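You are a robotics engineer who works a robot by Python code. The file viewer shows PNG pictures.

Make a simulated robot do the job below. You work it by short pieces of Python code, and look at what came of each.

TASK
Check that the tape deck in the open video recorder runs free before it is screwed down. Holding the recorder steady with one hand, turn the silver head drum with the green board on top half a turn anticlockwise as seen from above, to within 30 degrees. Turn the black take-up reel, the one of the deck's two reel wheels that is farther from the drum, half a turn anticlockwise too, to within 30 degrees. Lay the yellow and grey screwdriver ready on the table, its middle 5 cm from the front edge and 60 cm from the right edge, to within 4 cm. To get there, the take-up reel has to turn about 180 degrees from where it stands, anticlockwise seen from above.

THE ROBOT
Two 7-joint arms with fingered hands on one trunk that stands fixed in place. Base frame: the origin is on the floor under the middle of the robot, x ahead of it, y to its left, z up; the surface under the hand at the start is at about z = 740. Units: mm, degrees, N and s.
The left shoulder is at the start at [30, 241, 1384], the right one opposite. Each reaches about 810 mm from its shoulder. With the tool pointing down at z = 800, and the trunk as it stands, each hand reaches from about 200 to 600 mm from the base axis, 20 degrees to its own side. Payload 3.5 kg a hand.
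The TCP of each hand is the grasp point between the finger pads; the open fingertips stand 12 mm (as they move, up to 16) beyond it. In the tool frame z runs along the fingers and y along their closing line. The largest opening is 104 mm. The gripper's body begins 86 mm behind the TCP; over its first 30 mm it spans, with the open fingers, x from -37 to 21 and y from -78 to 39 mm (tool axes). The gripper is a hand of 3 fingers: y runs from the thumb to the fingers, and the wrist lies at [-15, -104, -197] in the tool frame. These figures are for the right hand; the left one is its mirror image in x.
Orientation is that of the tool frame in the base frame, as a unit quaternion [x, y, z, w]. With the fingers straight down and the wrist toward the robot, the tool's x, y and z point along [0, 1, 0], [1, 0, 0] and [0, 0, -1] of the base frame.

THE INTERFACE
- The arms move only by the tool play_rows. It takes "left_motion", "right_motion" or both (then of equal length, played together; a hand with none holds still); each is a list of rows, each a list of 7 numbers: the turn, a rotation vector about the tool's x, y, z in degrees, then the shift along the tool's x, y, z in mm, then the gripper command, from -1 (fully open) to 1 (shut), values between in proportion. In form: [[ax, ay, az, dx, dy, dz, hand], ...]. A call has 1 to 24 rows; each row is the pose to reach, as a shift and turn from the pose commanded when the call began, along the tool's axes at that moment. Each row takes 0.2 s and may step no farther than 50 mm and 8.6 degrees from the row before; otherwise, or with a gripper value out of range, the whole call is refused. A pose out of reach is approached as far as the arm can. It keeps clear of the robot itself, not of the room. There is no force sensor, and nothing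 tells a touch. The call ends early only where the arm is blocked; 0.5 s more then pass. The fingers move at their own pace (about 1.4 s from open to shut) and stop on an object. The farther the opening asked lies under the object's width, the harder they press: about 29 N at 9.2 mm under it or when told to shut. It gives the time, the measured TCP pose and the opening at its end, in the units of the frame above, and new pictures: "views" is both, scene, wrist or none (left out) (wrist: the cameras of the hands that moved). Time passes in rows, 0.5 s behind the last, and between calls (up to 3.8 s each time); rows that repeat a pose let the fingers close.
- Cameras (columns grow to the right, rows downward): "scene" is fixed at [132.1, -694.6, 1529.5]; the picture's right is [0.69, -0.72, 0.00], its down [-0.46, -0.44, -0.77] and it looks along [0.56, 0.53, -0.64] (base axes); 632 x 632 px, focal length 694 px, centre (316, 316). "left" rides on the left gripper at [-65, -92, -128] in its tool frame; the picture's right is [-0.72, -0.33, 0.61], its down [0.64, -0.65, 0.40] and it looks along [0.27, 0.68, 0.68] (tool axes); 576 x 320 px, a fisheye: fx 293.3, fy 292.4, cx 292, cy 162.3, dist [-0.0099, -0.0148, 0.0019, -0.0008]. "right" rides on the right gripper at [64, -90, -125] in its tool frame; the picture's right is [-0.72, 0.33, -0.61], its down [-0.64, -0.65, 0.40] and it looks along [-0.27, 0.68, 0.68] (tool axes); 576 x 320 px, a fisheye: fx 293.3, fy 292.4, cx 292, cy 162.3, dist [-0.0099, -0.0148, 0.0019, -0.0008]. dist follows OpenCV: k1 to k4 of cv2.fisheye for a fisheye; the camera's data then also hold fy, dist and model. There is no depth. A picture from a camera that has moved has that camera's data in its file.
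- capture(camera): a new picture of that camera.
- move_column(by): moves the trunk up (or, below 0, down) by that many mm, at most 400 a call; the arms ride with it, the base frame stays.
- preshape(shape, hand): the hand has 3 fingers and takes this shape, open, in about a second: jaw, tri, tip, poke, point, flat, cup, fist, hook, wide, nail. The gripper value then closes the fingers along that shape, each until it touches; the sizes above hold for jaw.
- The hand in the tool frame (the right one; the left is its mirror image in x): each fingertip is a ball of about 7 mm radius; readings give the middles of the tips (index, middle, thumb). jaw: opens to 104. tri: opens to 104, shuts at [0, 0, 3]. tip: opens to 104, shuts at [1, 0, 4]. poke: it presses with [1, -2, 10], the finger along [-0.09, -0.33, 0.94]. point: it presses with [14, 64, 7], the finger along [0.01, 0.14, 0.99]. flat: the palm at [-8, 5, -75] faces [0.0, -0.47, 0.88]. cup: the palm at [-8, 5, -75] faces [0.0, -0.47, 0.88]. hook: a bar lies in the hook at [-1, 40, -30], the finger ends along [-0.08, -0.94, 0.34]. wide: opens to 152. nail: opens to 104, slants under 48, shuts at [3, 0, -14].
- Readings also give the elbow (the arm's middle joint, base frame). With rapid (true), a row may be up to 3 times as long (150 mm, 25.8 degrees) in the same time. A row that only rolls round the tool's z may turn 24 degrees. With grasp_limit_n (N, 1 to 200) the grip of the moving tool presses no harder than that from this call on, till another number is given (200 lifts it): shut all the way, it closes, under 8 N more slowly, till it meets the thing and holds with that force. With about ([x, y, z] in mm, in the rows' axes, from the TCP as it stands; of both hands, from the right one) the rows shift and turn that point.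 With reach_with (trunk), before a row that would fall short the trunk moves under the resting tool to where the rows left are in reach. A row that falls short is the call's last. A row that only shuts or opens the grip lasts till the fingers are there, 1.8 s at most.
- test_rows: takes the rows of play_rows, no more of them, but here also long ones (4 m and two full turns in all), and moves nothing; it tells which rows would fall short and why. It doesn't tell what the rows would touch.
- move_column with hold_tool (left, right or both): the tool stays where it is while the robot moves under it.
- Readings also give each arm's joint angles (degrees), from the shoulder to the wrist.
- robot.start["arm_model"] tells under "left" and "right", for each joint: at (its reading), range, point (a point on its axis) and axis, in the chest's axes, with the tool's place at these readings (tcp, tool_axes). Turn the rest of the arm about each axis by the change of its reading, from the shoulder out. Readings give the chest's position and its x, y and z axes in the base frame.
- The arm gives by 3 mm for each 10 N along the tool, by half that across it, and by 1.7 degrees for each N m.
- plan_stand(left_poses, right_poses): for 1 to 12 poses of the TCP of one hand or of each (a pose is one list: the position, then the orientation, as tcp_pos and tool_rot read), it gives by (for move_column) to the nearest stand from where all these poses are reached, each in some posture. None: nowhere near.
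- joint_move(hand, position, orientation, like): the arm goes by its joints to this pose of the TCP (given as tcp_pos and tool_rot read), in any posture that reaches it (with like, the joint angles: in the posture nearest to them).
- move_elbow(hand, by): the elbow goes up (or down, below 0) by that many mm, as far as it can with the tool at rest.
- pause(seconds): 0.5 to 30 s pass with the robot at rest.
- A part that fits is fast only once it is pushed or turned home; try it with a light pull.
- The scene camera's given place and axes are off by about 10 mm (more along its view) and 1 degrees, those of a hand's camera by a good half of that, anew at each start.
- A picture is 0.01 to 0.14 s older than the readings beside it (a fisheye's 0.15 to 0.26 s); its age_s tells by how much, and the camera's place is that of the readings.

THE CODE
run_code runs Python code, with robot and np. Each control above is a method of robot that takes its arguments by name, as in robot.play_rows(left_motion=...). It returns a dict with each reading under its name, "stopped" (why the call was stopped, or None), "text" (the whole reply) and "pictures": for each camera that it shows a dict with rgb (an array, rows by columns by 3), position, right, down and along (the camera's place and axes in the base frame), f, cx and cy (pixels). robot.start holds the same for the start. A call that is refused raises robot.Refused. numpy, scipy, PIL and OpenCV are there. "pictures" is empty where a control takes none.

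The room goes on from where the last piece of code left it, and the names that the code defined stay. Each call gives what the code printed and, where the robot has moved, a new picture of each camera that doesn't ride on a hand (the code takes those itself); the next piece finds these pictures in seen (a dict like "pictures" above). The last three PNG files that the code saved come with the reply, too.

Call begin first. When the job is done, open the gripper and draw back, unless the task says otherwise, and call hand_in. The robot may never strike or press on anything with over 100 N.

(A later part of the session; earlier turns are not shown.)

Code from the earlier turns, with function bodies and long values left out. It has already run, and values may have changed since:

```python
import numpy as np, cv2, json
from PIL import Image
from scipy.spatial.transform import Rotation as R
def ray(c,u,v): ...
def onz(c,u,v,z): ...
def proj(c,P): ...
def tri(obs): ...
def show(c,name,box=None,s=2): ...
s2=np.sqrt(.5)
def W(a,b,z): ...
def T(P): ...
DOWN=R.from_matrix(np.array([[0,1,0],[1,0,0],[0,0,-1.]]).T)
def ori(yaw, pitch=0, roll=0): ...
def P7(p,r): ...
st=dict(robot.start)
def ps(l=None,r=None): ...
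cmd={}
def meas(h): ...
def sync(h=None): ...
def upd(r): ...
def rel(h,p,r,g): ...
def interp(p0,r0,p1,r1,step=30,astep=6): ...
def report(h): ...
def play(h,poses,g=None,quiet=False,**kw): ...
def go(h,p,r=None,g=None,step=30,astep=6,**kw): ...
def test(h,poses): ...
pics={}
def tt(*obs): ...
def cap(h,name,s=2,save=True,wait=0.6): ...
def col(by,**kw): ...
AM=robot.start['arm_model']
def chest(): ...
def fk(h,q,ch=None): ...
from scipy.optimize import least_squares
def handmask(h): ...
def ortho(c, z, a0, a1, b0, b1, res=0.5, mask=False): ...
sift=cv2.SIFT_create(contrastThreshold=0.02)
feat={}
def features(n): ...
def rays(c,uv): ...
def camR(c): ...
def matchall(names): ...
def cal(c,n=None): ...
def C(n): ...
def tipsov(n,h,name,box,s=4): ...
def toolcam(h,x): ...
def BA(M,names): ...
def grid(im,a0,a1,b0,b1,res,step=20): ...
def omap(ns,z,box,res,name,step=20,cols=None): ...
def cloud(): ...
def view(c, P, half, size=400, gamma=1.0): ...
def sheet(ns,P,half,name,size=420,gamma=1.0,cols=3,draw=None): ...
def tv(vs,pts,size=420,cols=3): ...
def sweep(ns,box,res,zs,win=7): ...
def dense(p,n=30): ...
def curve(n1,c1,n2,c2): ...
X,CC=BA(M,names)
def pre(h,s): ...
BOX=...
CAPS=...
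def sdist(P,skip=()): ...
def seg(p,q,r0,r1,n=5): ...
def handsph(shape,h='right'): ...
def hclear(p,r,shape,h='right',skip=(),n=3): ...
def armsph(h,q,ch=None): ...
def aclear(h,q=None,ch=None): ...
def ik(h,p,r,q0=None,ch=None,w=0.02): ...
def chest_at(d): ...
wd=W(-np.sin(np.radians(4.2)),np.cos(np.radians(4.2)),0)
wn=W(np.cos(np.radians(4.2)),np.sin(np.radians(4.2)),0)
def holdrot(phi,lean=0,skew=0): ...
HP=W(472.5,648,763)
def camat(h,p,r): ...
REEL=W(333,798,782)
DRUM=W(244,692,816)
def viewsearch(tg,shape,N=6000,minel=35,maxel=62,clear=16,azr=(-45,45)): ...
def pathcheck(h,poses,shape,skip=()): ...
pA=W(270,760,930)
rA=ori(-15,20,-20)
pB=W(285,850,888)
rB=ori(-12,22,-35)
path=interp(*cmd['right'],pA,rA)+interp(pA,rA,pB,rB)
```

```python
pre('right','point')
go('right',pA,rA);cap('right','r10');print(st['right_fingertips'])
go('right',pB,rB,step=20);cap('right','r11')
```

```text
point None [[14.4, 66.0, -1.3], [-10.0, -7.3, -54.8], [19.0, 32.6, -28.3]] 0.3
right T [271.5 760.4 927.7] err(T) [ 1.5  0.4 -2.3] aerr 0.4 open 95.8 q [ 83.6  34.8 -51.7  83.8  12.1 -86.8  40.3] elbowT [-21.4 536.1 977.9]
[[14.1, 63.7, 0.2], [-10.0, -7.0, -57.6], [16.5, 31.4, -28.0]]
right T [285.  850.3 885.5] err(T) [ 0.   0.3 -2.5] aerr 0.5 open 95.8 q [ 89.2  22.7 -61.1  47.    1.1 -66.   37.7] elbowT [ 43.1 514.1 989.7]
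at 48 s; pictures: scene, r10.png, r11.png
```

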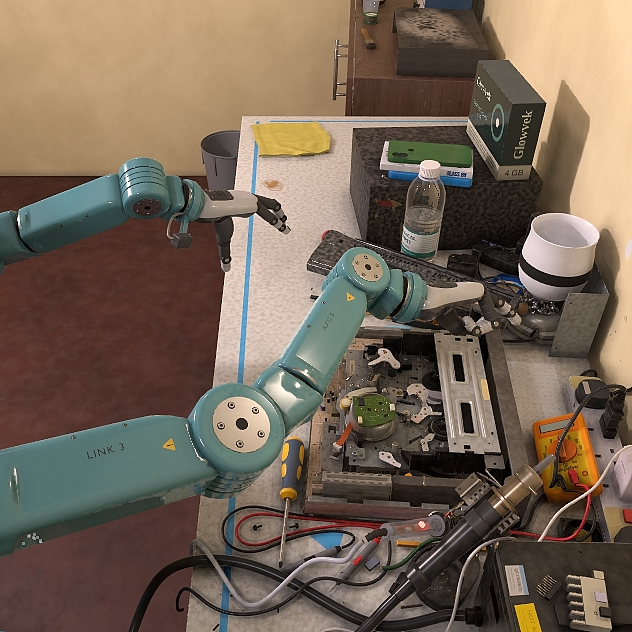

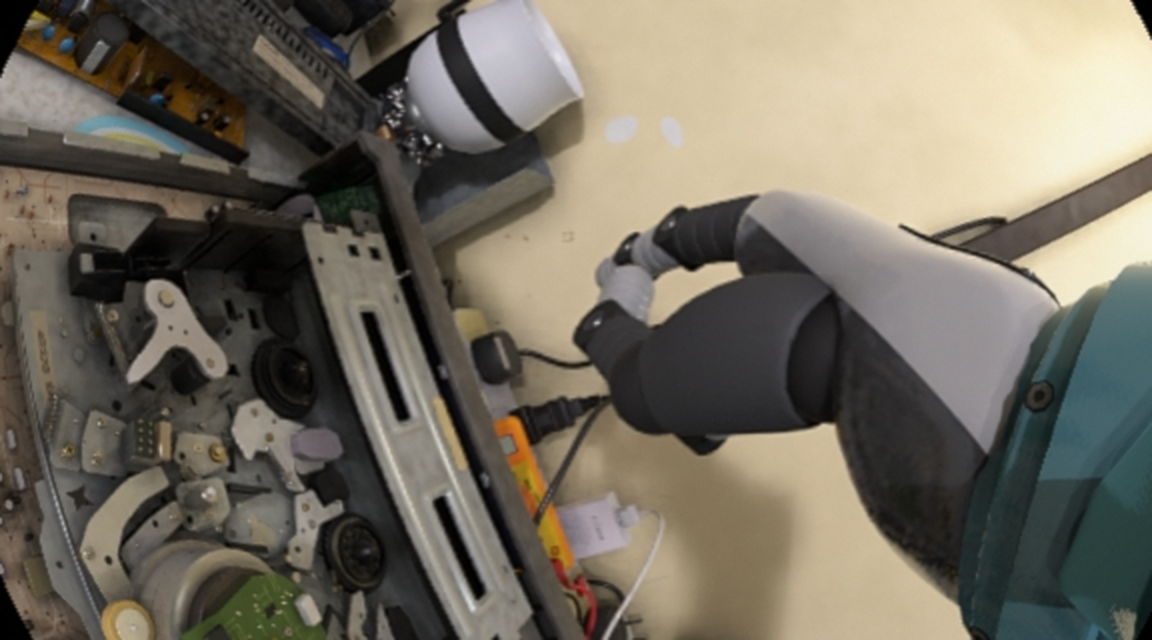

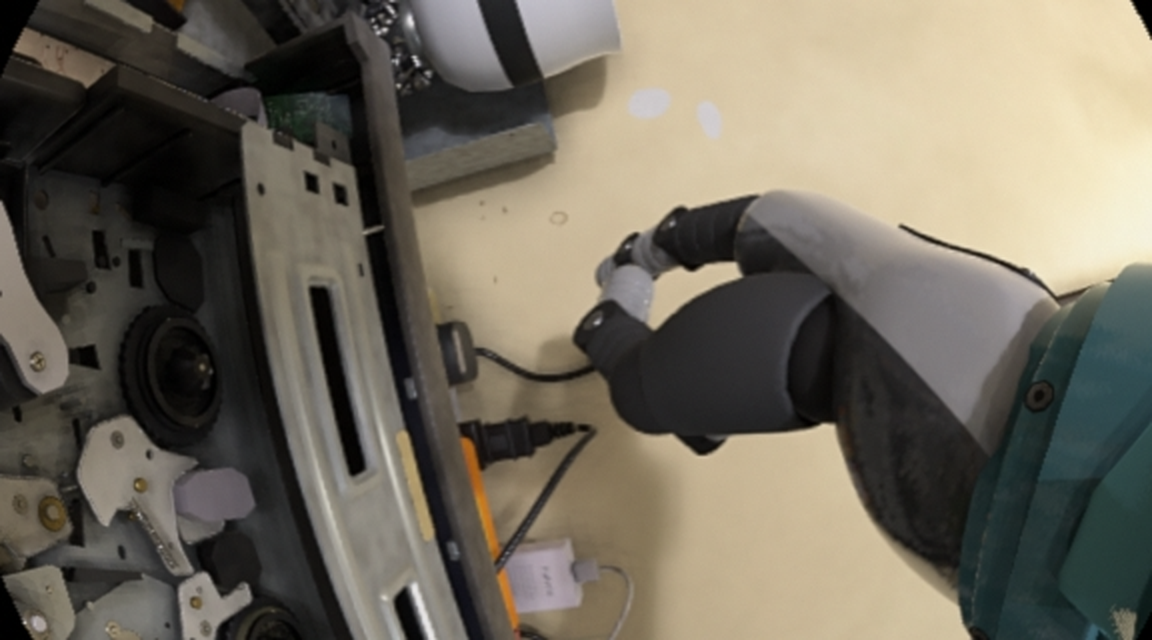

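```python
def capavg(h,name,n=6):
    c=cap(h,name,save=False);acc=[c['rgb'].astype(np.float32)]
    for i in range(n-1):
        upd(robot.pause(seconds=0.5));acc.append(robot.capture(camera=h)['pictures'][h]['rgb'].astype(np.float32))
    c['avg']=np.mean(acc,0);c['rgb']=np.clip(c['avg']+.5,0,255).astype(np.uint8);return c
c=capavg('right','r11')
def zoom(c,P,half,size,lo=10,hi=110,gamma=0.75):
    d=dict(c);d['rgb']=np.clip((c.get('avg',c['rgb']).astype(np.float32)-lo)/(hi-lo),0,1)**gamma*255
    return view(d,P,half,size)
v=zoom(C('r11'),REEL,28,700);v2=zoom(C('r10'),REEL,28,700)
Image.fromarray(np.hstack([v['rgb'],v2['rgb']])).save('a.png')
```

```text
at 51 s; pictures: scene, a.png
```

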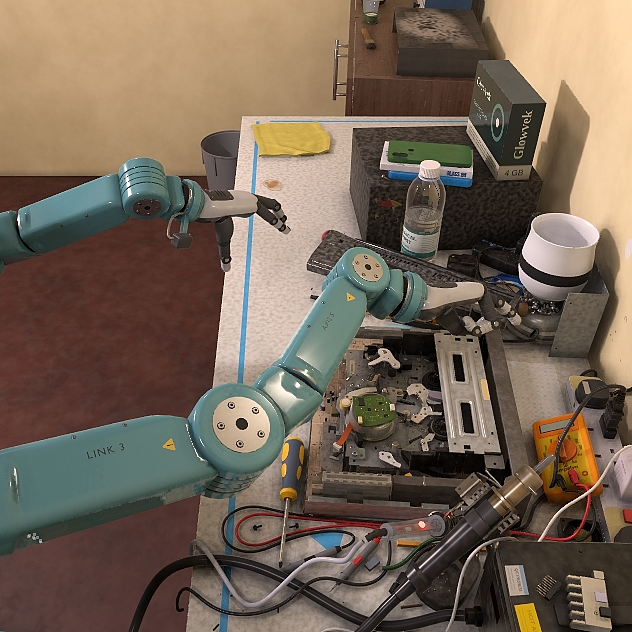

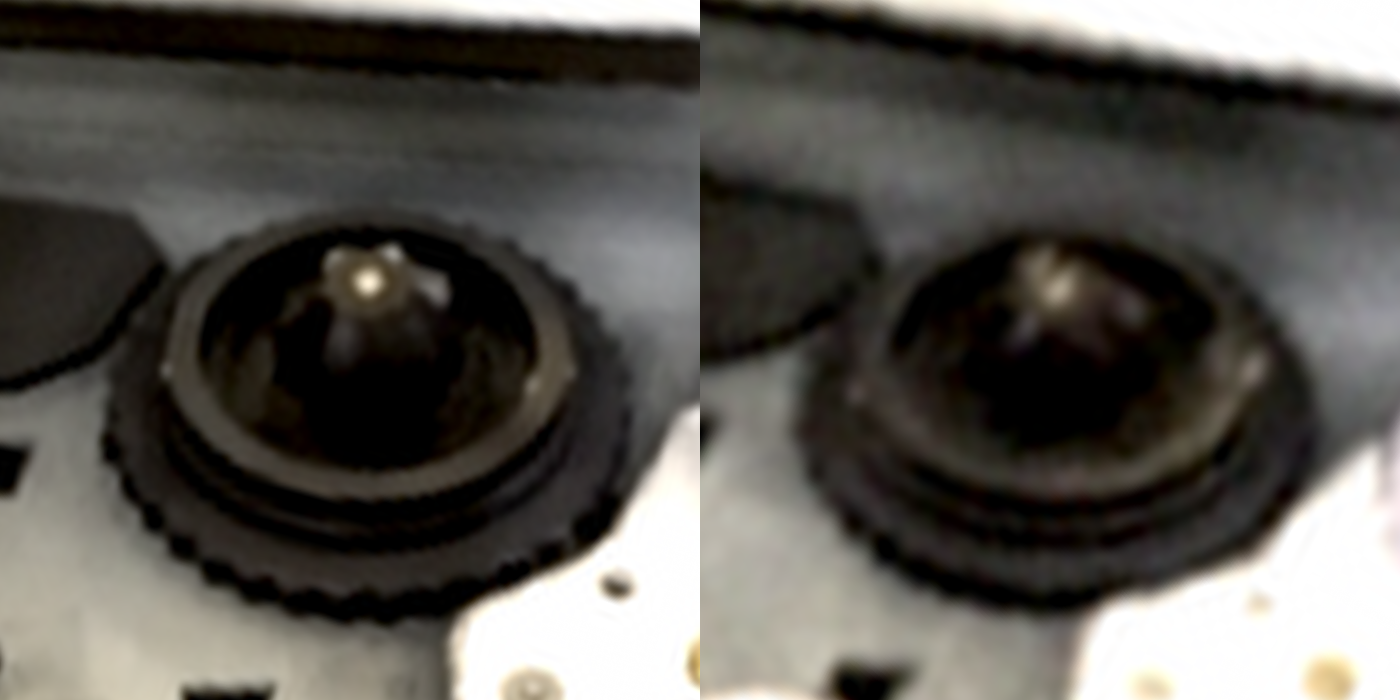

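```python
BOX['panel']=(100,470,868,910,832)
VS=viewsearch(REEL,'poke',N=12000,minel=52,maxel=72,clear=22,azr=(-40,40))
```

```text
0 160 [271.5 869.6 870.2] [-31.3  30.4 -18.3] [ 75.7 251.3] az 6 el 54 [(28, 'panel'), (40, 'plateR')] (98, 'cable') [ 87.5  21.4 -58.2  41.   -5.4 -64.1  59.4]
1 171 [264.5 869.5 865.1] [-35.8  20.3 -17.3] [ 77.8 238.3] az 10 el 62 [(23, 'panel'), (34, 'plateR')] (131, 'drum') [ 97.3  10.5 -56.9  12.7   3.5 -57.   50.9]
2 176 [231.5 822.1 855.5] [-73.6  21.6  -3.1] [ 88.5 264.8] az 27 el 65 [(24, 'plateR'), (42, 'panel')] (124, 'drum') [ 94.2   9.8 -56.   21.   -2.2 -85.2  83.4]
3 181 [251.1 844.1 881.7] [-28.2  16.  -33.2] [ 77.5 148. ] az 5 el 54 [(45, 'panel'), (49, 'plateR')] (139, 'drum') [ 94.6  14.6 -59.7  29.2   1.9 -73.4  39.7]
4 183 [300.8 880.5 881.9] [ -1.6  25.4 -20.6] [ 75.6 221.5] az -26 el 55 [(40, 'panel'), (52, 'plateL')] (74, 'cable') [ 88.1  29.1 -55.   44.3  19.9 -41.6  25. ]
5 184 [244.2 820.4 870.6] [-63.2  25.  -10.4] [ 88.7 244.8] az 27 el 58 [(39, 'plateR'), (51, 'panel')] (128, 'drum') [ 93.7  10.3 -57.9  25.6  -4.4 -85.4  75.3]
6 185 [219.8 827.4 875.1] [-37.1  11.9 -31.3] [ 75.3 103.3] az -1 el 55 [(43, 'plateR'), (49, 'panel')] (128, 'cable') [ 93.4  17.6 -57.5  34.7   3.8 -84.   41.6]
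7 185 [226.5 795.7 865.5] [-71.4  19.6 -12.9] [ 73.3 205.3] az 27 el 60 [(33, 'plateR'), (51, 'rcas')] (141, 'drum') [ 98.2   4.5 -58.1  11.8   0.  -88.3  76.2]
at 51 s; pictures: none, as the robot has not moved
```

```python
pre('right','poke')
pV0,rV0=VS[0][1],VS[0][2];pV1,rV1=VS[5][1],VS[5][2]
pathcheck('right',interp(*cmd['right'],pV0,rV0)+interp(pV0,rV0,pV1,rV1),'poke')
go('right',pV0,rV0,step=15,astep=4);capavg('right','r12')
go('right',pV1,rV1,step=15,astep=4);capavg('right','r13')
v=zoom(C('r12'),REEL,26,700,0,100);v2=zoom(C('r13'),REEL,26,700,0,100)
Image.fromarray(np.hstack([v['rgb'],v2['rgb']])).save('a.png');show(pics['r13'],'b.png')
```

```text
poke None [[1.8, 2.2, 4.0], [-8.9, -4.3, -41.9], [12.6, 1.0, -39.0]] 0.3
hand (28, 'panel') arm (98, 'cable') ikerr 0.0 [ 93.1   9.9 -54.6  25.6  -7.6 -85.3  74.5]
right T [272.5 869.9 867.3] err(T) [ 1.   0.3 -2.9] aerr 0.4 open 0.3 q [ 87.1  21.  -57.2  40.5  -6.3 -64.1  59.3] elbowT [ 49.5 512.2 980. ]
right T [243.8 820.1 867.6] err(T) [-0.4 -0.3 -3. ] aerr 0.5 open 0.3 q [ 93.    9.2 -52.7  24.2  -9.4 -84.8  74.2] elbowT [ 103.9  482.7 1008.1]
at 63 s; pictures: scene, a.png, b.png
```

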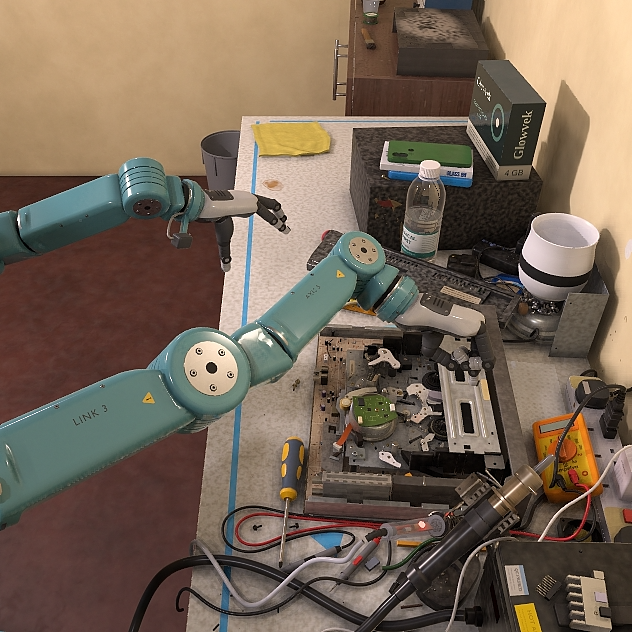

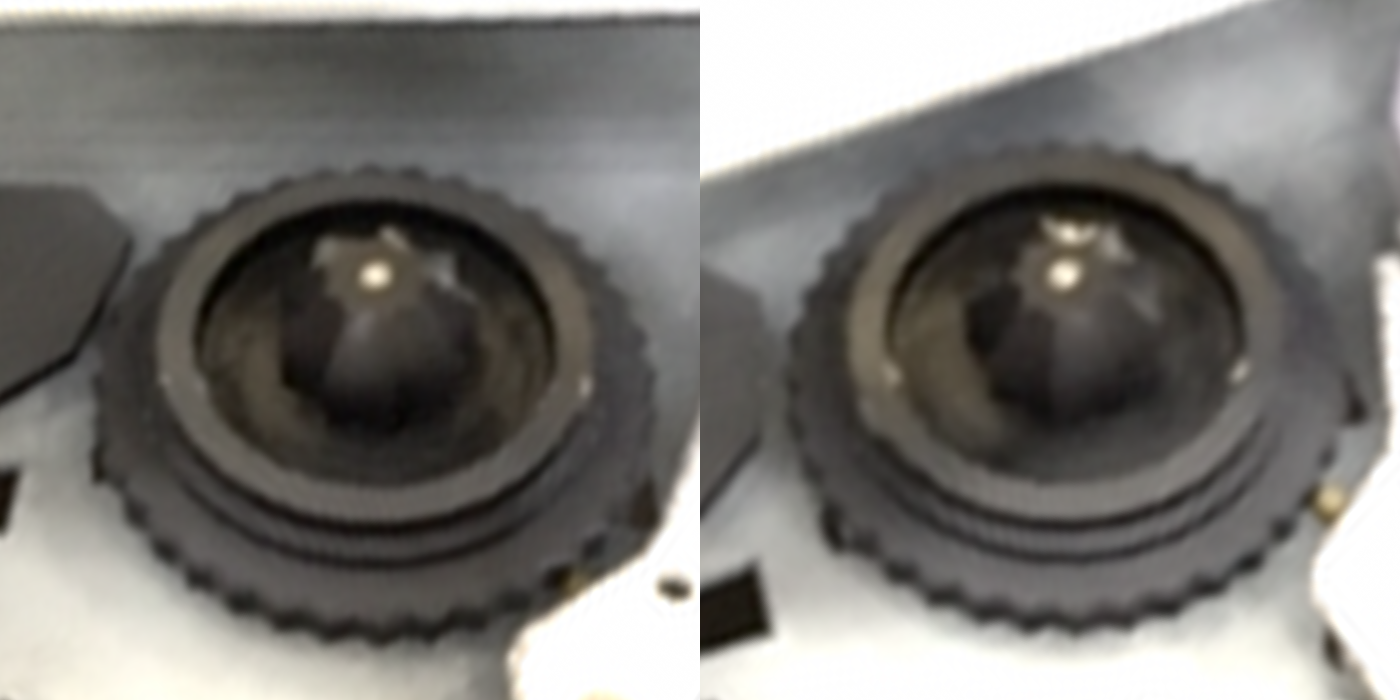

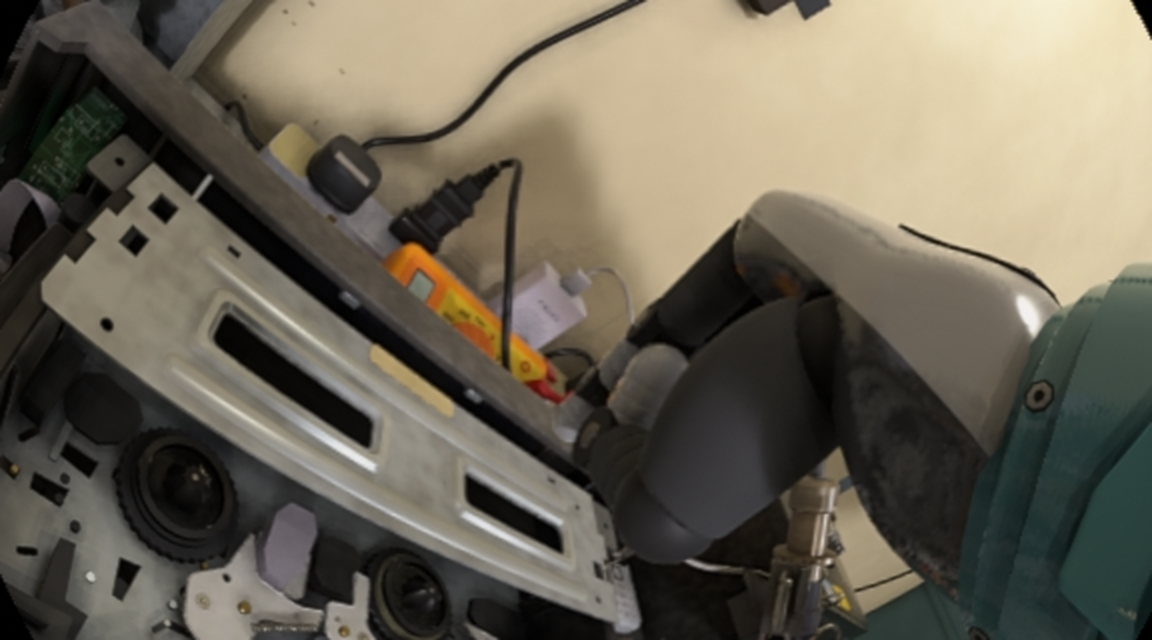

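```python
def features(n):
    c=pics[n];im,uv,m=ortho(c,778 if n in('r10','r11','r12','r13') else 765,-150,700,440,950,0.6,True)
    k,d=sift.detectAndCompute(cv2.cvtColor(im,cv2.COLOR_RGB2GRAY),m)
    xy=np.array([q.pt for q in k],np.float32)
    u=cv2.remap(uv,xy[:,0:1],xy[:,1:2],cv2.INTER_LINEAR)[:,0]
    feat[n]=(xy,u,d,np.array([q.angle for q in k]),np.array([q.size for q in k]))
names=list(pics)
for n in names:
    if n not in feat: features(n)
M=matchall(names);print([(m[0],m[1],len(m[2])) for m in M if m[1] in('r11','r12','r13')]);X,CC=BA(M,names)
def zortho(c,z,cen,half,res,lo=0,hi=100,gamma=.75):
    d=dict(c);d['rgb']=(np.clip((c.get('avg',c['rgb']).astype(np.float32)-lo)/(hi-lo),0,1)**gamma*255).astype(np.float32)
    return np.clip(ortho(d,z,cen[0]-half,cen[0]+half,cen[1]-half,cen[1]+half,res),0,255).astype(np.uint8)
def circ(im,cen,half,res,c,rad,colr=(0,255,0)):
    for t in np.radians(np.arange(0,360,10)):
        cv2.circle(im,(int(round((cen[0]+half-(c[0]+rad*np.cos(t)))/res)),int(round((cen[1]+half-(c[1]+rad*np.sin(t)))/res))),1,colr,-1)
ims=[]
for n in ['r11','r12','r13','r10','r8','S0']:
    im=zortho(C(n),782,(333,798),26,.125);circ(im,(333,798),26,.125,(333,798),16);ims.append(im)
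Image.fromarray(np.vstack([np.hstack(ims[:3]),np.hstack(ims[3:])])).save('a.png')
```

```text
[('r2b', 'r11', 8), ('r2b', 'r13', 5), ('L0', 'r11', 9), ('L0', 'r12', 5), ('L0', 'r13', 6), ('S0', 'r11', 5), ('S0', 'r13', 5), ('r3', 'r11', 11), ('r3', 'r12', 8), ('r3', 'r13', 10), ('r4', 'r11', 5), ('r4', 'r13', 5), ('l1', 'r11', 8), ('l1', 'r13', 11), ('r5', 'r11', 8), ('r5', 'r13', 8), ('r6', 'r11', 12), ('r6', 'r12', 7), ('r6', 'r13', 11), ('r7', 'r11', 20), ('r7', 'r13', 8), ('r8', 'r11', 31), ('r8', 'r12', 18), ('r8', 'r13', 27), ('r9', 'r11', 7), ('l2', 'r11', 6), ('r10', 'r11', 55), ('r10', 'r12', 28), ('r10', 'r13', 22), ('r11', 'r12', 40), ('r11', 'r13', 26), ('r12', 'r13', 36)]
median px 0.12176057009400898 tips [ 0.2  0.6 -1.5 -1.7  1.3 -2.3 -0.7  0.6 -0.3 -0.4 -0.7  3.2]
[[0.53, -0.35, -20.44, -0.19, -0.43, 0.12], [1.02, -1.32, 3.77, -0.41, -0.07, -0.04], [-4.4, 3.44, -3.13, -0.35, 0.93, -0.35]]
pose corr rms [0.76, 0.49, 0.65, 0.05, 0.06, 0.06]
at 63 s; pictures: a.png
```

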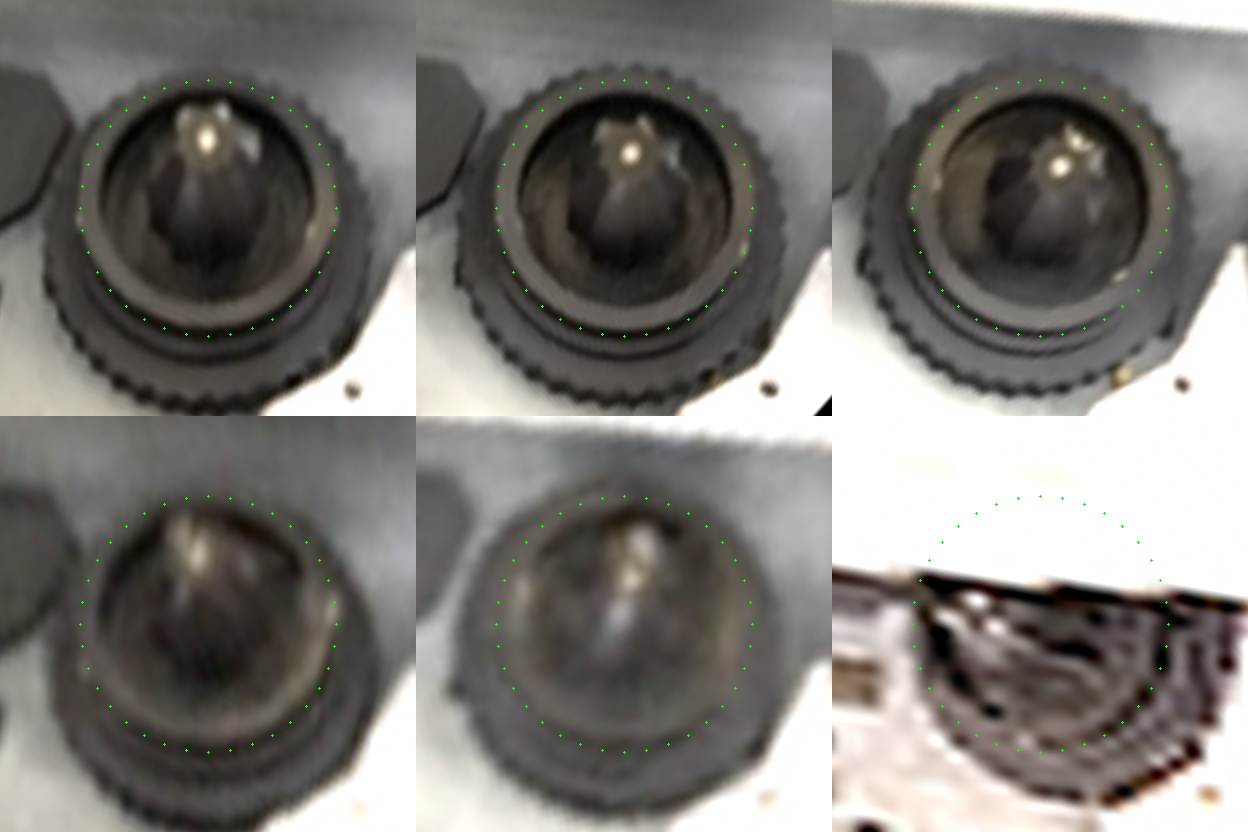

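```python
print(tt((C('r8'),*proj(C('r8'),W(333,799,790))[0]),(C('r11'),*proj(C('r11'),W(333,799,790))[0])))
VD=viewsearch(DRUM,'poke',N=5000,minel=35,maxel=80,clear=30,azr=(-40,60))
```

```text
(array([333., 799., 790.]), [0.0, 0.0])
0 112 [165.4 747.3 876. ] [-44.4  25.2 -41.8] [113.1 212.4] az 45 el 37 [(44, 'rcas'), (45, 'drum')] (62, 'cable') [  74.5   23.3  -49.1   70.4  -24.2 -113.    43.5]
1 117 [197.3 784.3 863.8] [-17.8  11.  -40.2] [108.6 190.4] az 21 el 48 [(31, 'plateR'), (33, 'rcas')] (62, 'cable') [ 82.6  36.1 -62.2  76.5   7.6 -92.5  35.4]
2 120 [171.3 760.  880.5] [-45.3  30.4 -30. ] [100.6 262.5] az 42 el 45 [(48, 'rcas'), (52, 'plateR')] (59, 'cable') [  78.9   32.6  -60.8   79.3   -9.7 -110.6   60.2]
3 122 [176.9 775.4 875. ] [-30.4   7.4 -44.1] [ 87.  180.7] az 38 el 52 [(42, 'rcas'), (43, 'plateR')] (76, 'cable') [  85.7   29.4  -61.    65.8    4.5 -103.3   34.3]
4 122 [220.4 785.  875.3] [-11.7  34.3 -23.4] [113.2 259.3] az -2 el 43 [(43, 'plateR'), (51, 'drum')] (49, 'cable') [ 74.1  49.6 -61.9  95.2  -1.7 -72.8  60.2]
5 122 [145.4 780.1 866. ] [-18.3   9.3 -39.9] [93.6 56.7] az -17 el 50 [(34, 'plateR'), (34, 'rcas')] (57, 'cable') [ 80.3  45.6 -61.3  87.4  12.1 -95.1  35.5]
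6 125 [182.3 769.9 887.2] [-18.2  19.  -44. ] [ 90.7 157.2] az 10 el 43 [(55, 'rcas'), (56, 'plateR')] (62, 'cable') [ 82.   39.9 -65.6  86.9   1.1 -98.5  40.8]
7 129 [180.1 773.  872.1] [-26.9   9.9 -37.7] [ 95.6 180. ] az 25 el 54 [(40, 'plateR'), (40, 'rcas')] (66, 'cable') [  83.1   34.9  -59.4   75.9    7.7 -100.5   38.2]
at 63 s; pictures: none, as the robot has not moved
```

```python
DV=[(W(185,770,885),ori(-45,20,-30)),(W(190,772,885),ori(-20,10,-38)),(W(215,775,885),ori(-12,20,-22))]
path=[];pp=cmd['right']
for d in DV: path+=interp(*pp,*d);pp=d
pathcheck('right',path,'poke')
for i,d in enumerate(DV):
    go('right',*d,step=15,astep=4);print(aclear('right'));capavg('right','r%d'%(14+i),3)
vd=sheet(['r14','r15','r16','r8','r7','S0'],W(246,692,805),48,'a.png',gamma=0.8);show(pics['r14'],'b.png')
```

```text
hand (42, 'plateR') arm (56, 'cable') ikerr 0.0 [ 73.6  44.9 -48.5  92.2  12.7 -80.2  40. ]
right T [186.1 770.3 882.6] err(T) [ 1.1  0.3 -2.4] aerr 0.3 open 0.3 q [  82.8   28.2  -56.1   68.9   -3.4 -107.4   52.8] elbowT [ 10.  523.5 963.6]
[(73, 'cable'), (118, 'rwall')]
right T [190.1 772.4 883.3] err(T) [ 0.1  0.4 -1.7] aerr 0.2 open 0.3 q [ 81.2  36.2 -55.8  80.4   7.  -97.8  32.4] elbowT [-27.4 538.  968.7]
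[(65, 'cable'), (127, 'rwall')]
right T [214.3 773.8 883.3] err(T) [-0.7 -1.2 -1.7] aerr 0.5 open 0.3 q [ 74.1  45.3 -49.4  92.2  13.3 -80.5  40.2] elbowT [-87.3 538.7 959.1]
[(57, 'cable'), (133, 'rwall')]
at 73 s; pictures: scene, a.png, b.png
```

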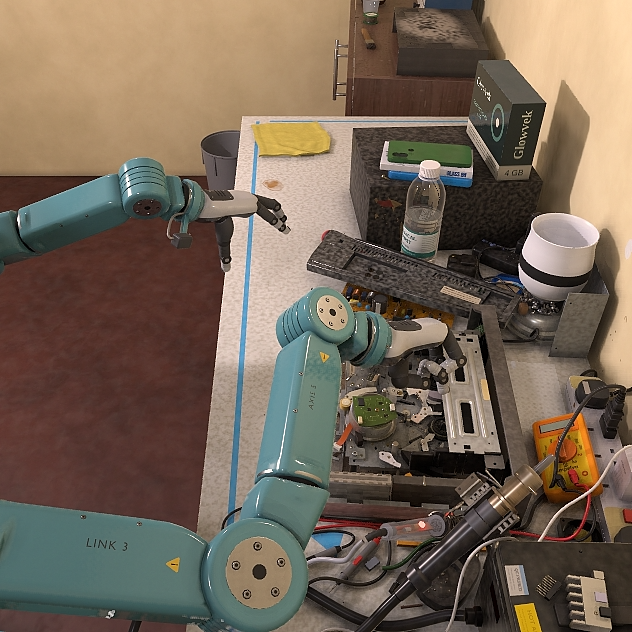

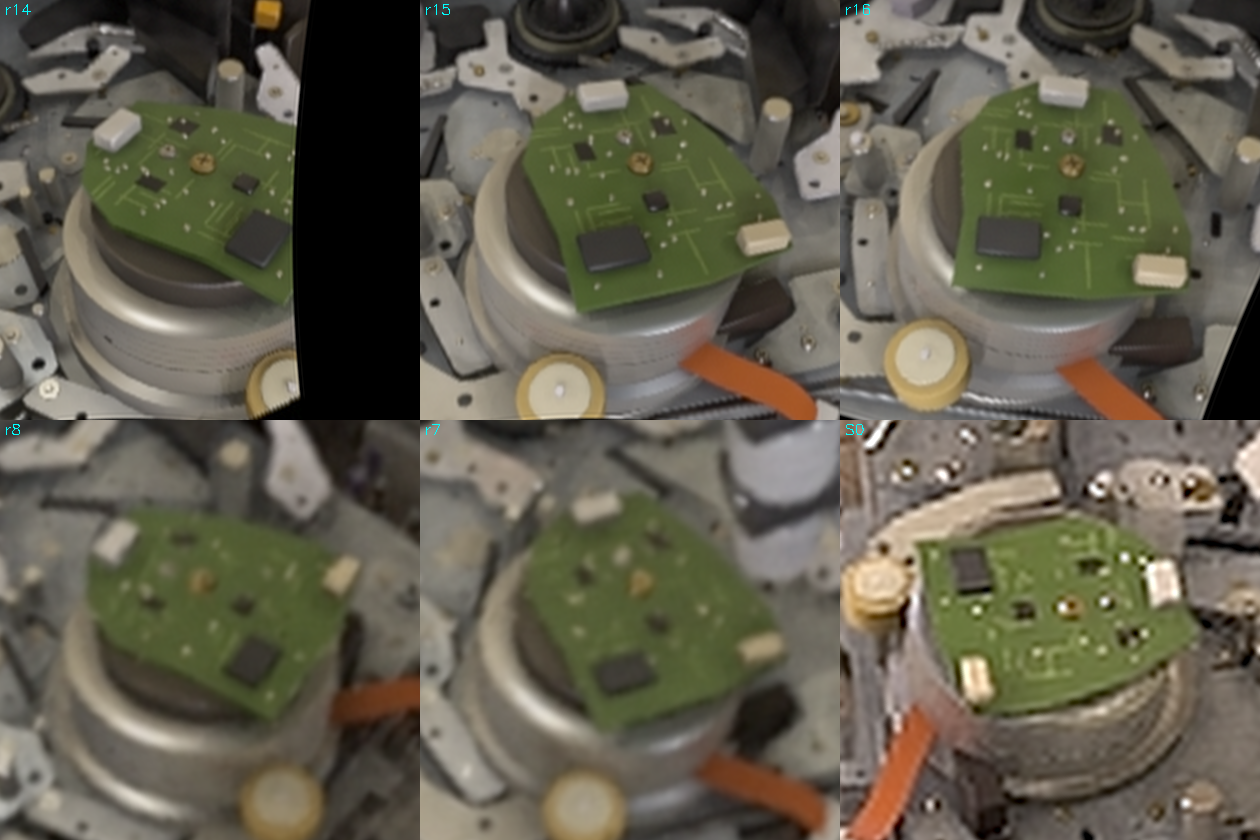

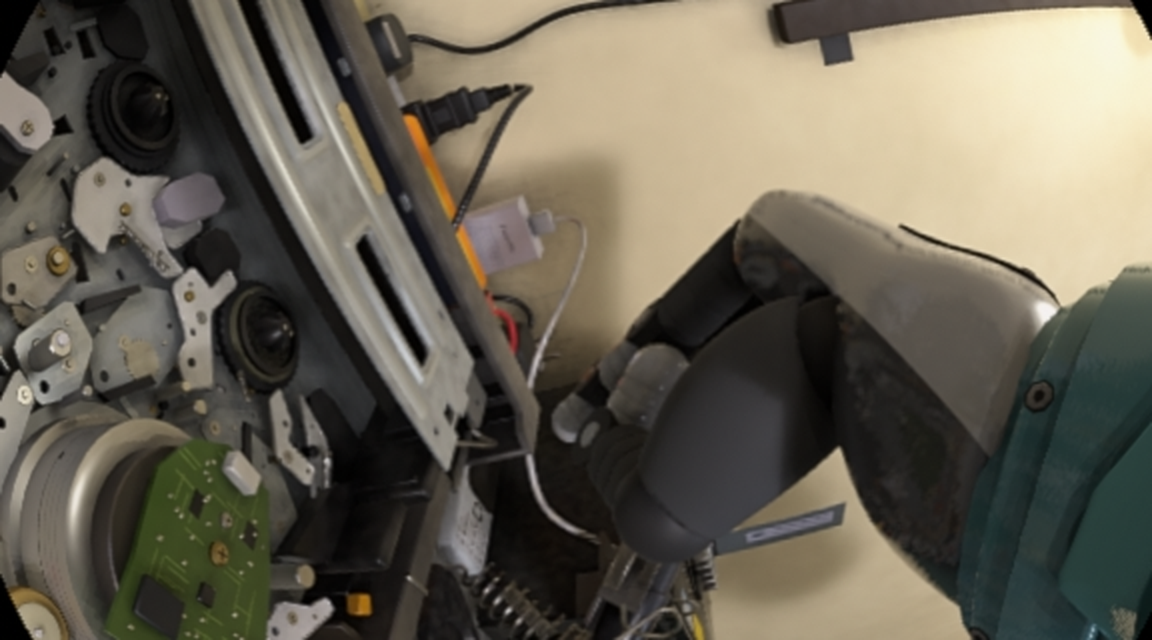

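```python
names=list(pics)
for n in names:
    if n not in feat: features(n)
M=matchall(names);X,CC=BA(M,names)
def samp(c,P,blur=0):
    uv=proj(c,P.reshape(-1,3)).reshape(P.shape[:-1]+(2,)).astype(np.float32)
    return cv2.remap(c.get('avg',c['rgb']).astype(np.float32),uv[...,0],uv[...,1],cv2.INTER_CUBIC)
def Wv(A,B,Z): return np.stack([(A+B)*s2,(A-B)*s2,Z],-1)
A_,B_=np.meshgrid(np.arange(264,226,-.25),np.arange(714,668,-.25))
def boardcost(x,ns=('r15','r16','r8','r7','r9','r6','S0')):
    Z=x[0]+x[1]*(A_-244)+x[2]*(B_-692);ims=[]
    for n in ns:
        g=samp(C(n),Wv(A_,B_,Z))[...,1];g=cv2.GaussianBlur(g,(0,0),3)-cv2.GaussianBlur(g,(0,0),12);ims.append(((g-g.mean())/g.std()).ravel())
    return -np.corrcoef(ims).mean()
from scipy.optimize import minimize
s=minimize(boardcost,[816,.15,0],method='Nelder-Mead',options=dict(initial_simplex=[[816,.15,0],[817,.15,0],[816,.2,0],[816,.15,.05]]));print(s.x.tolist(),s.fun)
bp=s.x;axT=np.array([-bp[1],-bp[2],1]);axT/=np.linalg.norm(axT);ax=W(*axT);print('tilt',np.degrees(np.arccos(axT[2])),axT.tolist())
vd=sheet(['r14','r15','r16','r8','r7','S0'],W(246,692,805),48,'a.png',gamma=0.8)
def cyl(cen,ax,rad,h,n=60):
    e1=np.cross(ax,W(0,1,0));e1/=np.linalg.norm(e1);e2=np.cross(ax,e1);t=np.linspace(0,2*np.pi,n,endpoint=False)
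    return cen+ax*h+rad*(np.cos(t)[:,None]*e1+np.sin(t)[:,None]*e2)
cen=W(244,692,bp[0])
def draw(im,v):
    for rad,h,colr in((31,-10,(255,0,0)),(25,-2,(0,255,255)),(35,-32,(0,255,0))):
        for u in proj(v,cyl(cen,ax,rad,h)): cv2.circle(im,(int(u[0]),int(u[1])),1,colr,-1)
    u=proj(v,cen)[0];cv2.circle(im,(int(u[0]),int(u[1])),2,(255,0,255),-1)
vd=sheet(['r14','r15','r16','r8','r7','S0'],W(246,692,805),48,'a.png',gamma=0.8,draw=draw)
```

```text
median px 0.12931675456889638 tips [ 0.2  0.5 -1.4 -1.7  1.4 -2.2 -0.8  0.6 -0.4 -0.4 -0.7  3.3]
[[0.46, -0.32, -20.29, -0.19, -0.41, 0.13], [1.08, -1.27, 3.93, -0.4, -0.07, -0.03], [-4.67, 3.37, -3.12, -0.36, 0.95, -0.35]]
pose corr rms [0.7, 0.5, 0.64, 0.05, 0.06, 0.06]
[816.5567313333102, 0.10250706607488938, -0.11805796826777651] -0.7650069863442168
tilt 8.886262820052934 [-0.10127666664511126, 0.11664091027948804, 0.9879969305835052]
at 73 s; pictures: a.png
```

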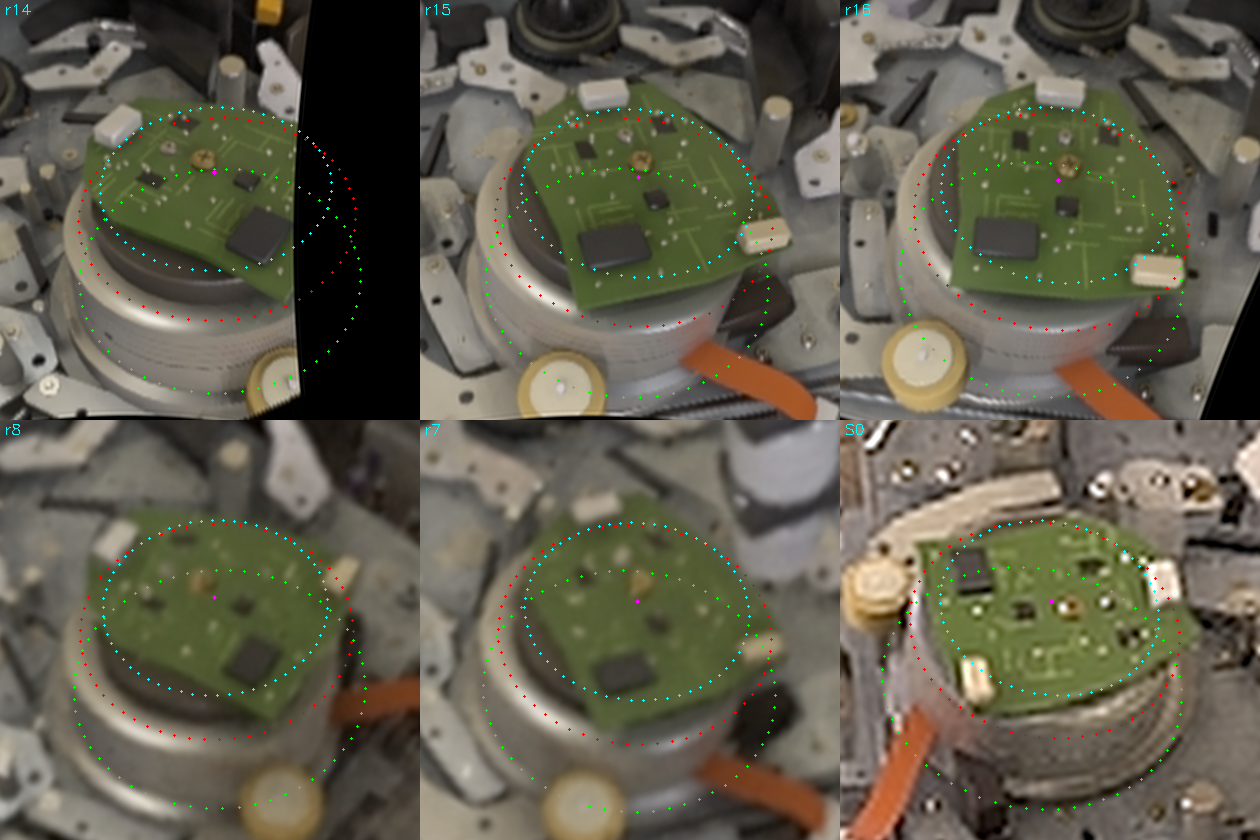

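```python
def bz(a,b): return bp[0]+bp[1]*(a-244)+bp[2]*(b-692)
cen=W(247.5,693.5,bz(247.5,693.5))
def draw(im,v):
    for rad,h,colr in((31,-10,(255,0,0)),(25,-4,(0,255,255)),(31,-28,(255,0,0)),(37,-32,(0,255,0))):
        for u in proj(v,cyl(cen,ax,rad,h)): cv2.circle(im,(int(u[0]),int(u[1])),1,colr,-1)
    u=proj(v,cen)[0];cv2.circle(im,(int(u[0]),int(u[1])),2,(255,0,255),-1)
vd=sheet(['r14','r15','r16','r8','r7','S0'],W(246,692,805),48,'a.png',gamma=0.8,draw=draw)
e1=np.cross(W(0,1,0),ax);e1/=np.linalg.norm(e1);e2=np.cross(ax,e1);print(T(e1),T(e2))
def boardview(c,half=45,res=.2):
    U,V=np.meshgrid(np.arange(-half,half,res),np.arange(half,-half,-res))
    return np.clip(samp(c,cen+U[...,None]*e1+V[...,None]*e2),0,255).astype(np.uint8)
ims=[]
for n in('r15','r16','S0'):
    im=boardview(C(n))
    for rad in(15,20,25): cv2.circle(im,(225,225),rad*5,(255,255,0),1)
    cv2.drawMarker(im,(225,225),(255,0,255));ims.append(im)
Image.fromarray(np.hstack(ims)).save('b.png')
```

```text
[-1.   0.  -0.1] [ 0.   1.  -0.1]
at 73 s; pictures: a.png, b.png
```

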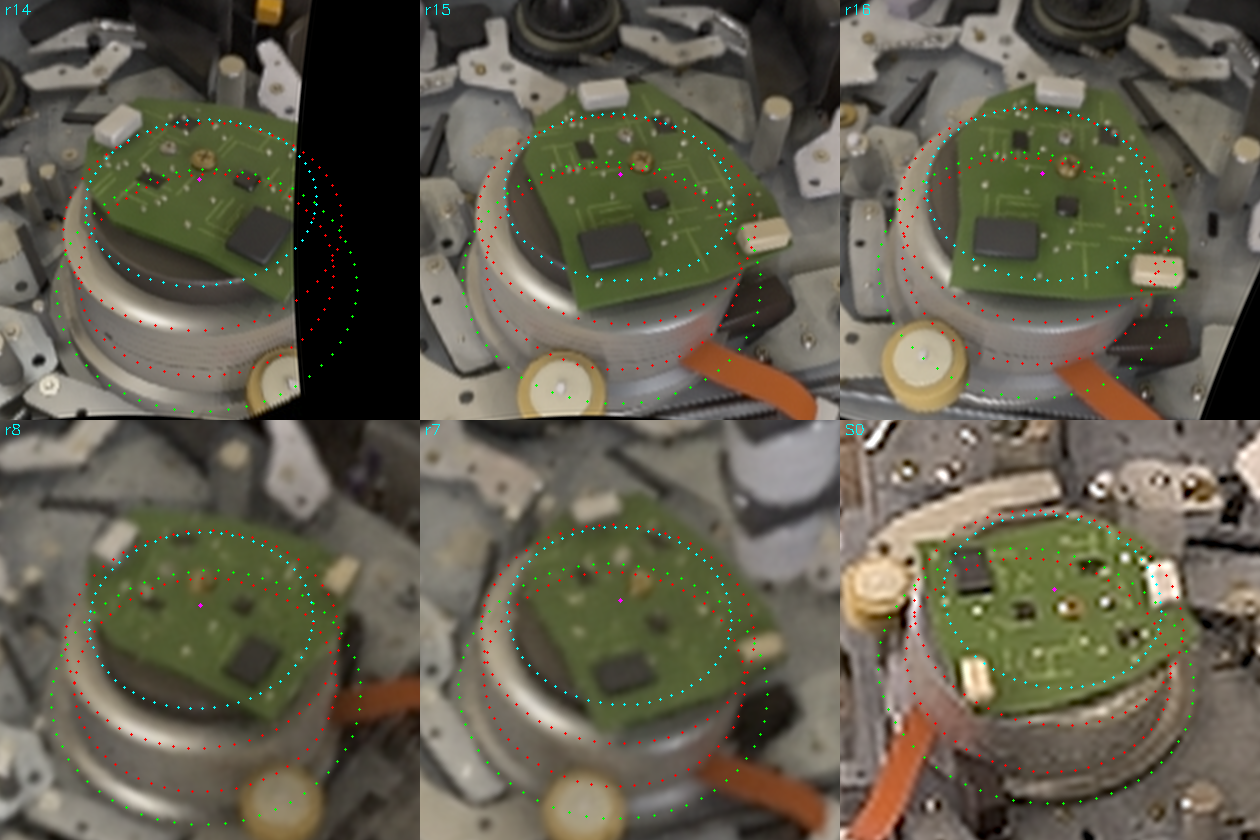

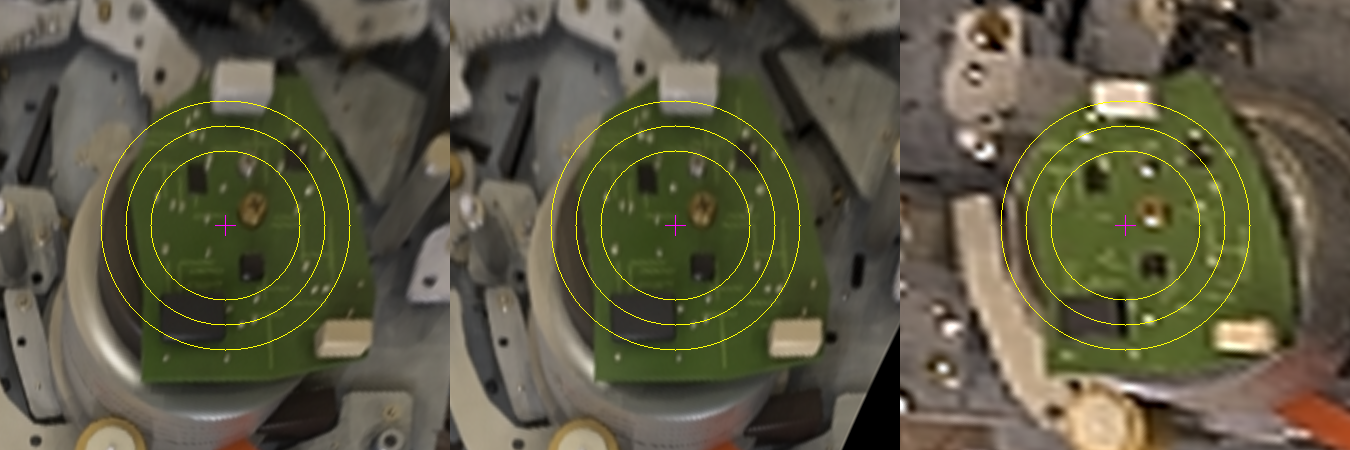

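```python
TIP=np.array([14.1,63.7,0.2])
def tip2tcp(P,r): return np.array(P)-r.apply(TIP)
def mutual(pl,rl,sl,ql,pr,rr,sr,qr,ch=None):
    A=handsph(sl,'left');B=handsph(sr,'right')
    A=np.vstack([np.c_[pl+rl.apply(A[:,:3]),A[:,3]],armsph('left',ql,ch)]);B=np.vstack([np.c_[pr+rr.apply(B[:,:3]),B[:,3]],armsph('right',qr,ch)])
    return round(float((np.linalg.norm(A[:,None,:3]-B[None,:,:3],axis=2)-A[:,None,3]-B[None,:,3]).min()))
ch=chest_at(390);rH=holdrot(52,0,-8);qH,e=ik('left',HP,rH,ch=ch);print(qH,e)
for nm,tp,sk in(('drum',W(247,675,826),('drum',)),('drum',W(266,693,826),('drum',)),('reel',W(343,789,789),('deck',)),('reel',W(333,785,789),('deck',)),('reel',W(323,789,789),('deck',))):
    for yaw,pitch,roll in((-25,8,0),(-10,8,0),(-25,0,0),(-10,0,10)):
        r=ori(yaw,pitch,roll);p=tip2tcp(tp,r);q,e=ik('right',p,r,ch=ch)
        print(nm,yaw,pitch,roll,round(e,1),q,hclear(p,r,'point',skip=sk,n=2),aclear('right',q,ch)[0],'mut',mutual(HP,rH,10,qH,p,r,'point',q,ch))
for nm,(p,r) in dict(V0=(pV0,rV0),V1=(pV1,rV1),B=(pB,rB)).items():
    q,e=ik('right',p,r,ch=ch);print(nm,e,q,aclear('right',q,ch)[0],mutual(HP,rH,10,qH,p,r,'point',q,ch),hclear(p,r,'point'))
```

```text
[ 76.7 -19.9 -33.6  44.1 -12.4 -46.1  99.5] 0.02850129079139363
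drum -25 8 0 0.0 [  68.5   45.6  -35.4  125.4   27.7 -110.4   64. ] [(21, 'roller'), (35, 'deck')] (18, 'cable') mut 104
drum -10 8 0 0.0 [ 67.4  59.  -35.3 126.1  41.4 -91.   55.6] [(21, 'roller'), (35, 'deck')] (43, 'cable') mut 148
drum -25 0 0 0.0 [  74.3   45.2  -35.6  119.3   37.9 -113.    63.3] [(21, 'roller'), (35, 'deck')] (14, 'cable') mut 111
drum -10 0 10 0.0 [ 67.1  60.2 -29.8 119.2  56.1 -87.4  53.7] [(21, 'roller'), (35, 'deck')] (41, 'cable') mut 160
drum -25 8 0 0.0 [  70.9   43.2  -36.8  119.2   26.3 -107.7   61.6] [(27, 'roller'), (35, 'deck')] (8, 'cable') mut 91
drum -10 8 0 0.0 [ 69.4  54.7 -35.9 120.   39.6 -90.6  52. ] [(27, 'roller'), (35, 'deck')] (27, 'cable') mut 135
drum -25 0 0 0.0 [  75.4   41.3  -35.2  112.9   34.4 -111.5   59.1] [(27, 'roller'), (35, 'deck')] (6, 'cable') mut 101
drum -10 0 10 0.0 [ 69.4  55.  -30.  113.   53.5 -88.6  49.7] [(28, 'roller'), (35, 'deck')] (23, 'cable') mut 152
reel -25 8 0 0.0 [ 78.8  32.6 -42.1  84.9  20.7 -87.   52.1] [(-4, 'plateL'), (1, 'arm')] (-12, 'cable') mut 32
reel -10 8 0 0.0 [ 77.2  39.4 -40.4  85.9  33.1 -76.   37.3] [(-4, 'plateL'), (6, 'plateR')] (-14, 'cable') mut 76
reel -25 0 0 0.0 [ 83.7  30.  -40.7  76.9  27.1 -91.   47. ] [(-4, 'plateL'), (7, 'arm')] (-1, 'cable') mut 41
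reel -10 0 10 0.0 [ 79.2  37.5 -34.1  77.2  44.7 -78.   31.3] [(-5, 'plateL'), (1, 'plateR')] (-13, 'cable') mut 101
reel -25 8 0 0.0 [ 77.5  34.3 -41.6  88.1  21.3 -88.   52.7] [(0, 'plateL'), (6, 'drum')] (-13, 'cable') mut 38
reel -10 8 0 0.0 [ 76.   41.4 -40.   88.8  33.7 -76.6  38.1] [(0, 'plateL'), (3, 'plateR')] (-13, 'cable') mut 83
reel -25 0 0 0.0 [ 82.4  31.8 -40.2  80.3  27.8 -92.1  47.7] [(0, 'plateL'), (8, 'drum')] (-5, 'cable') mut 46
reel -10 0 10 0.0 [ 77.7  39.5 -33.7  80.2  45.5 -78.5  32.3] [(-4, 'plateR'), (-1, 'plateL')] (-15, 'cable') mut 107
reel -25 8 0 0.0 [ 76.8  36.  -41.   89.2  22.2 -87.7  52.4] [(-4, 'plateL'), (5, 'drum')] (-10, 'cable') mut 49
reel -10 8 0 0.0 [ 75.3  43.  -39.4  89.6  34.8 -76.1  37.6] [(-4, 'plateL'), (-2, 'drum')] (-12, 'cable') mut 94
reel -25 0 0 0.0 [ 81.7  33.4 -39.7  81.5  28.7 -92.   47.3] [(-4, 'plateL'), (5, 'plateR')] (-6, 'cable') mut 56
reel -10 0 10 0.0 [ 77.   40.9 -33.1  80.8  46.6 -78.3  31.6] [(-8, 'plateR'), (-5, 'plateL')] (-16, 'cable') mut 118
V0 0.01209566585799897 [ 92.6  29.2 -52.   61.9  -2.8 -77.9  50.5] (23, 'cable') 109 [(56, 'panel'), (66, 'plateR'), (69, 'plateL')]
V1 0.019684035308650545 [  97.6   20.6  -52.6   53.    -5.9 -103.    66.8] (65, 'cable') 85 [(56, 'panel'), (66, 'plateR'), (76, 'plateL')]
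B 0.011456675674094599 [ 96.   29.4 -55.3  64.7   3.9 -78.7  29.9] (33, 'cable') 93 [(65, 'panel'), (79, 'plateL'), (82, 'plateR')]
at 73 s; pictures: none, as the robot has not moved
```

```python
def elbow(h,by):
    r=upd(robot.move_elbow(hand=h,by=by));print(r['stopped'],[l for l in r['text'].split('\n') if ':' not in l]);sync(h);report(h);print(aclear(h))
go('right',W(270,700,900),ori(-20,10),step=20);print(aclear('right'))
elbow('right',100)
pre('right','point')
```

```text
right T [270.3 698.6 897.7] err(T) [ 0.3 -1.4 -2.3] aerr 0.3 open 0.3 q [ 75.8  38.  -41.6  94.   26.8 -90.1  49.5] elbowT [-47.  532.8 954.5]
[(60, 'cable'), (129, 'hose')]
None []
right T [270.5 698.3 897.3] err(T) [0. 0. 0.] aerr 0.0 open 0.3 q [104.3  48.6 -85.3  94.1  46.  -75.3  69.7] elbowT [ -75.9  554.3 1054. ]
[(120, 'cable'), (201, 'rwall')]
point None [[12.2, 63.3, 1.1], [-9.3, -7.4, -54.5], [19.3, 32.4, -27.1]] 0.3
at 77 s; pictures: scene
```

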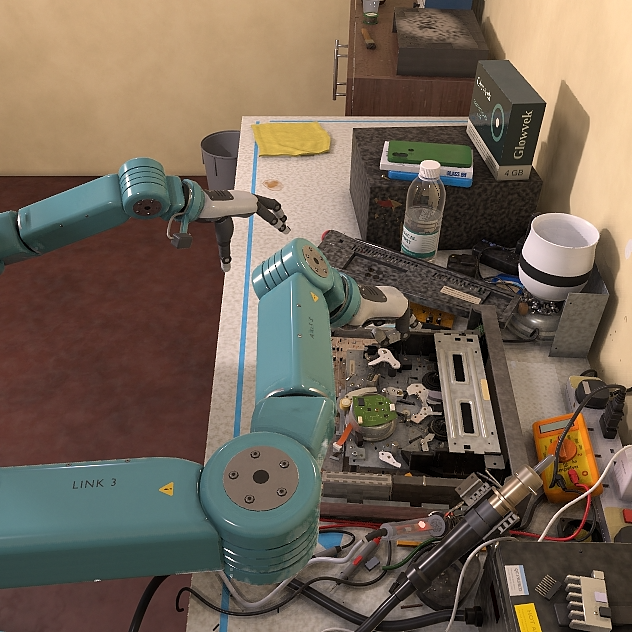

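```python
col(-35,hold_tool='both');print(aclear('right'))
if aclear('right')[0][0]>70:
    col(-35,hold_tool='both');print(aclear('right'))
print(st['right_fingertips'])
```

```text
None chest [110.4, 0.4, 1031.3] [[0.9517, 0.0, -0.3071], [0.0, 1.0, 0.0], [0.3071, 0.0, 0.9517]] [-123.0, 631.0]
left T [561.7 521.1 869.2] err(T) [0. 0. 0.] aerr 0.0 open 103.8 q [ 82.3   6.5 -45.3  71.7  21.4 -65.   29.5] elbowT [468.7 112.3 914.4]
right T [270.4 698.9 897.4] err(T) [0. 0. 0.] aerr 0.0 open 0.3 q [109.   50.1 -82.5  97.2  48.6 -79.7  67.9] elbowT [ -73.9  565.3 1034. ]
[(99, 'cable'), (189, 'rwall')]
None chest [127.4, -0.1, 995.3] [[0.9355, 0.0, -0.3534], [0.0, 1.0, 0.0], [0.3534, 0.0, 0.9355]] [-88.0, 666.0]
left T [561.5 520.6 870. ] err(T) [0. 0. 0.] aerr 0.0 open 103.8 q [ 87.2   7.1 -43.8  77.4  22.6 -72.   29.9] elbowT [486.2 121.1 884.9]
right T [270.2 698.3 897.6] err(T) [0. 0. 0.] aerr 0.0 open 0.3 q [115.2  51.4 -79.8 100.3  51.9 -84.7  66.4] elbowT [ -72.3  573.  1013.2]
[(78, 'cable'), (168, 'gun')]
[[12.1, 59.3, 3.1], [-9.2, -6.6, -56.7], [17.3, 29.4, -26.9]]
at 80 s; pictures: scene
```

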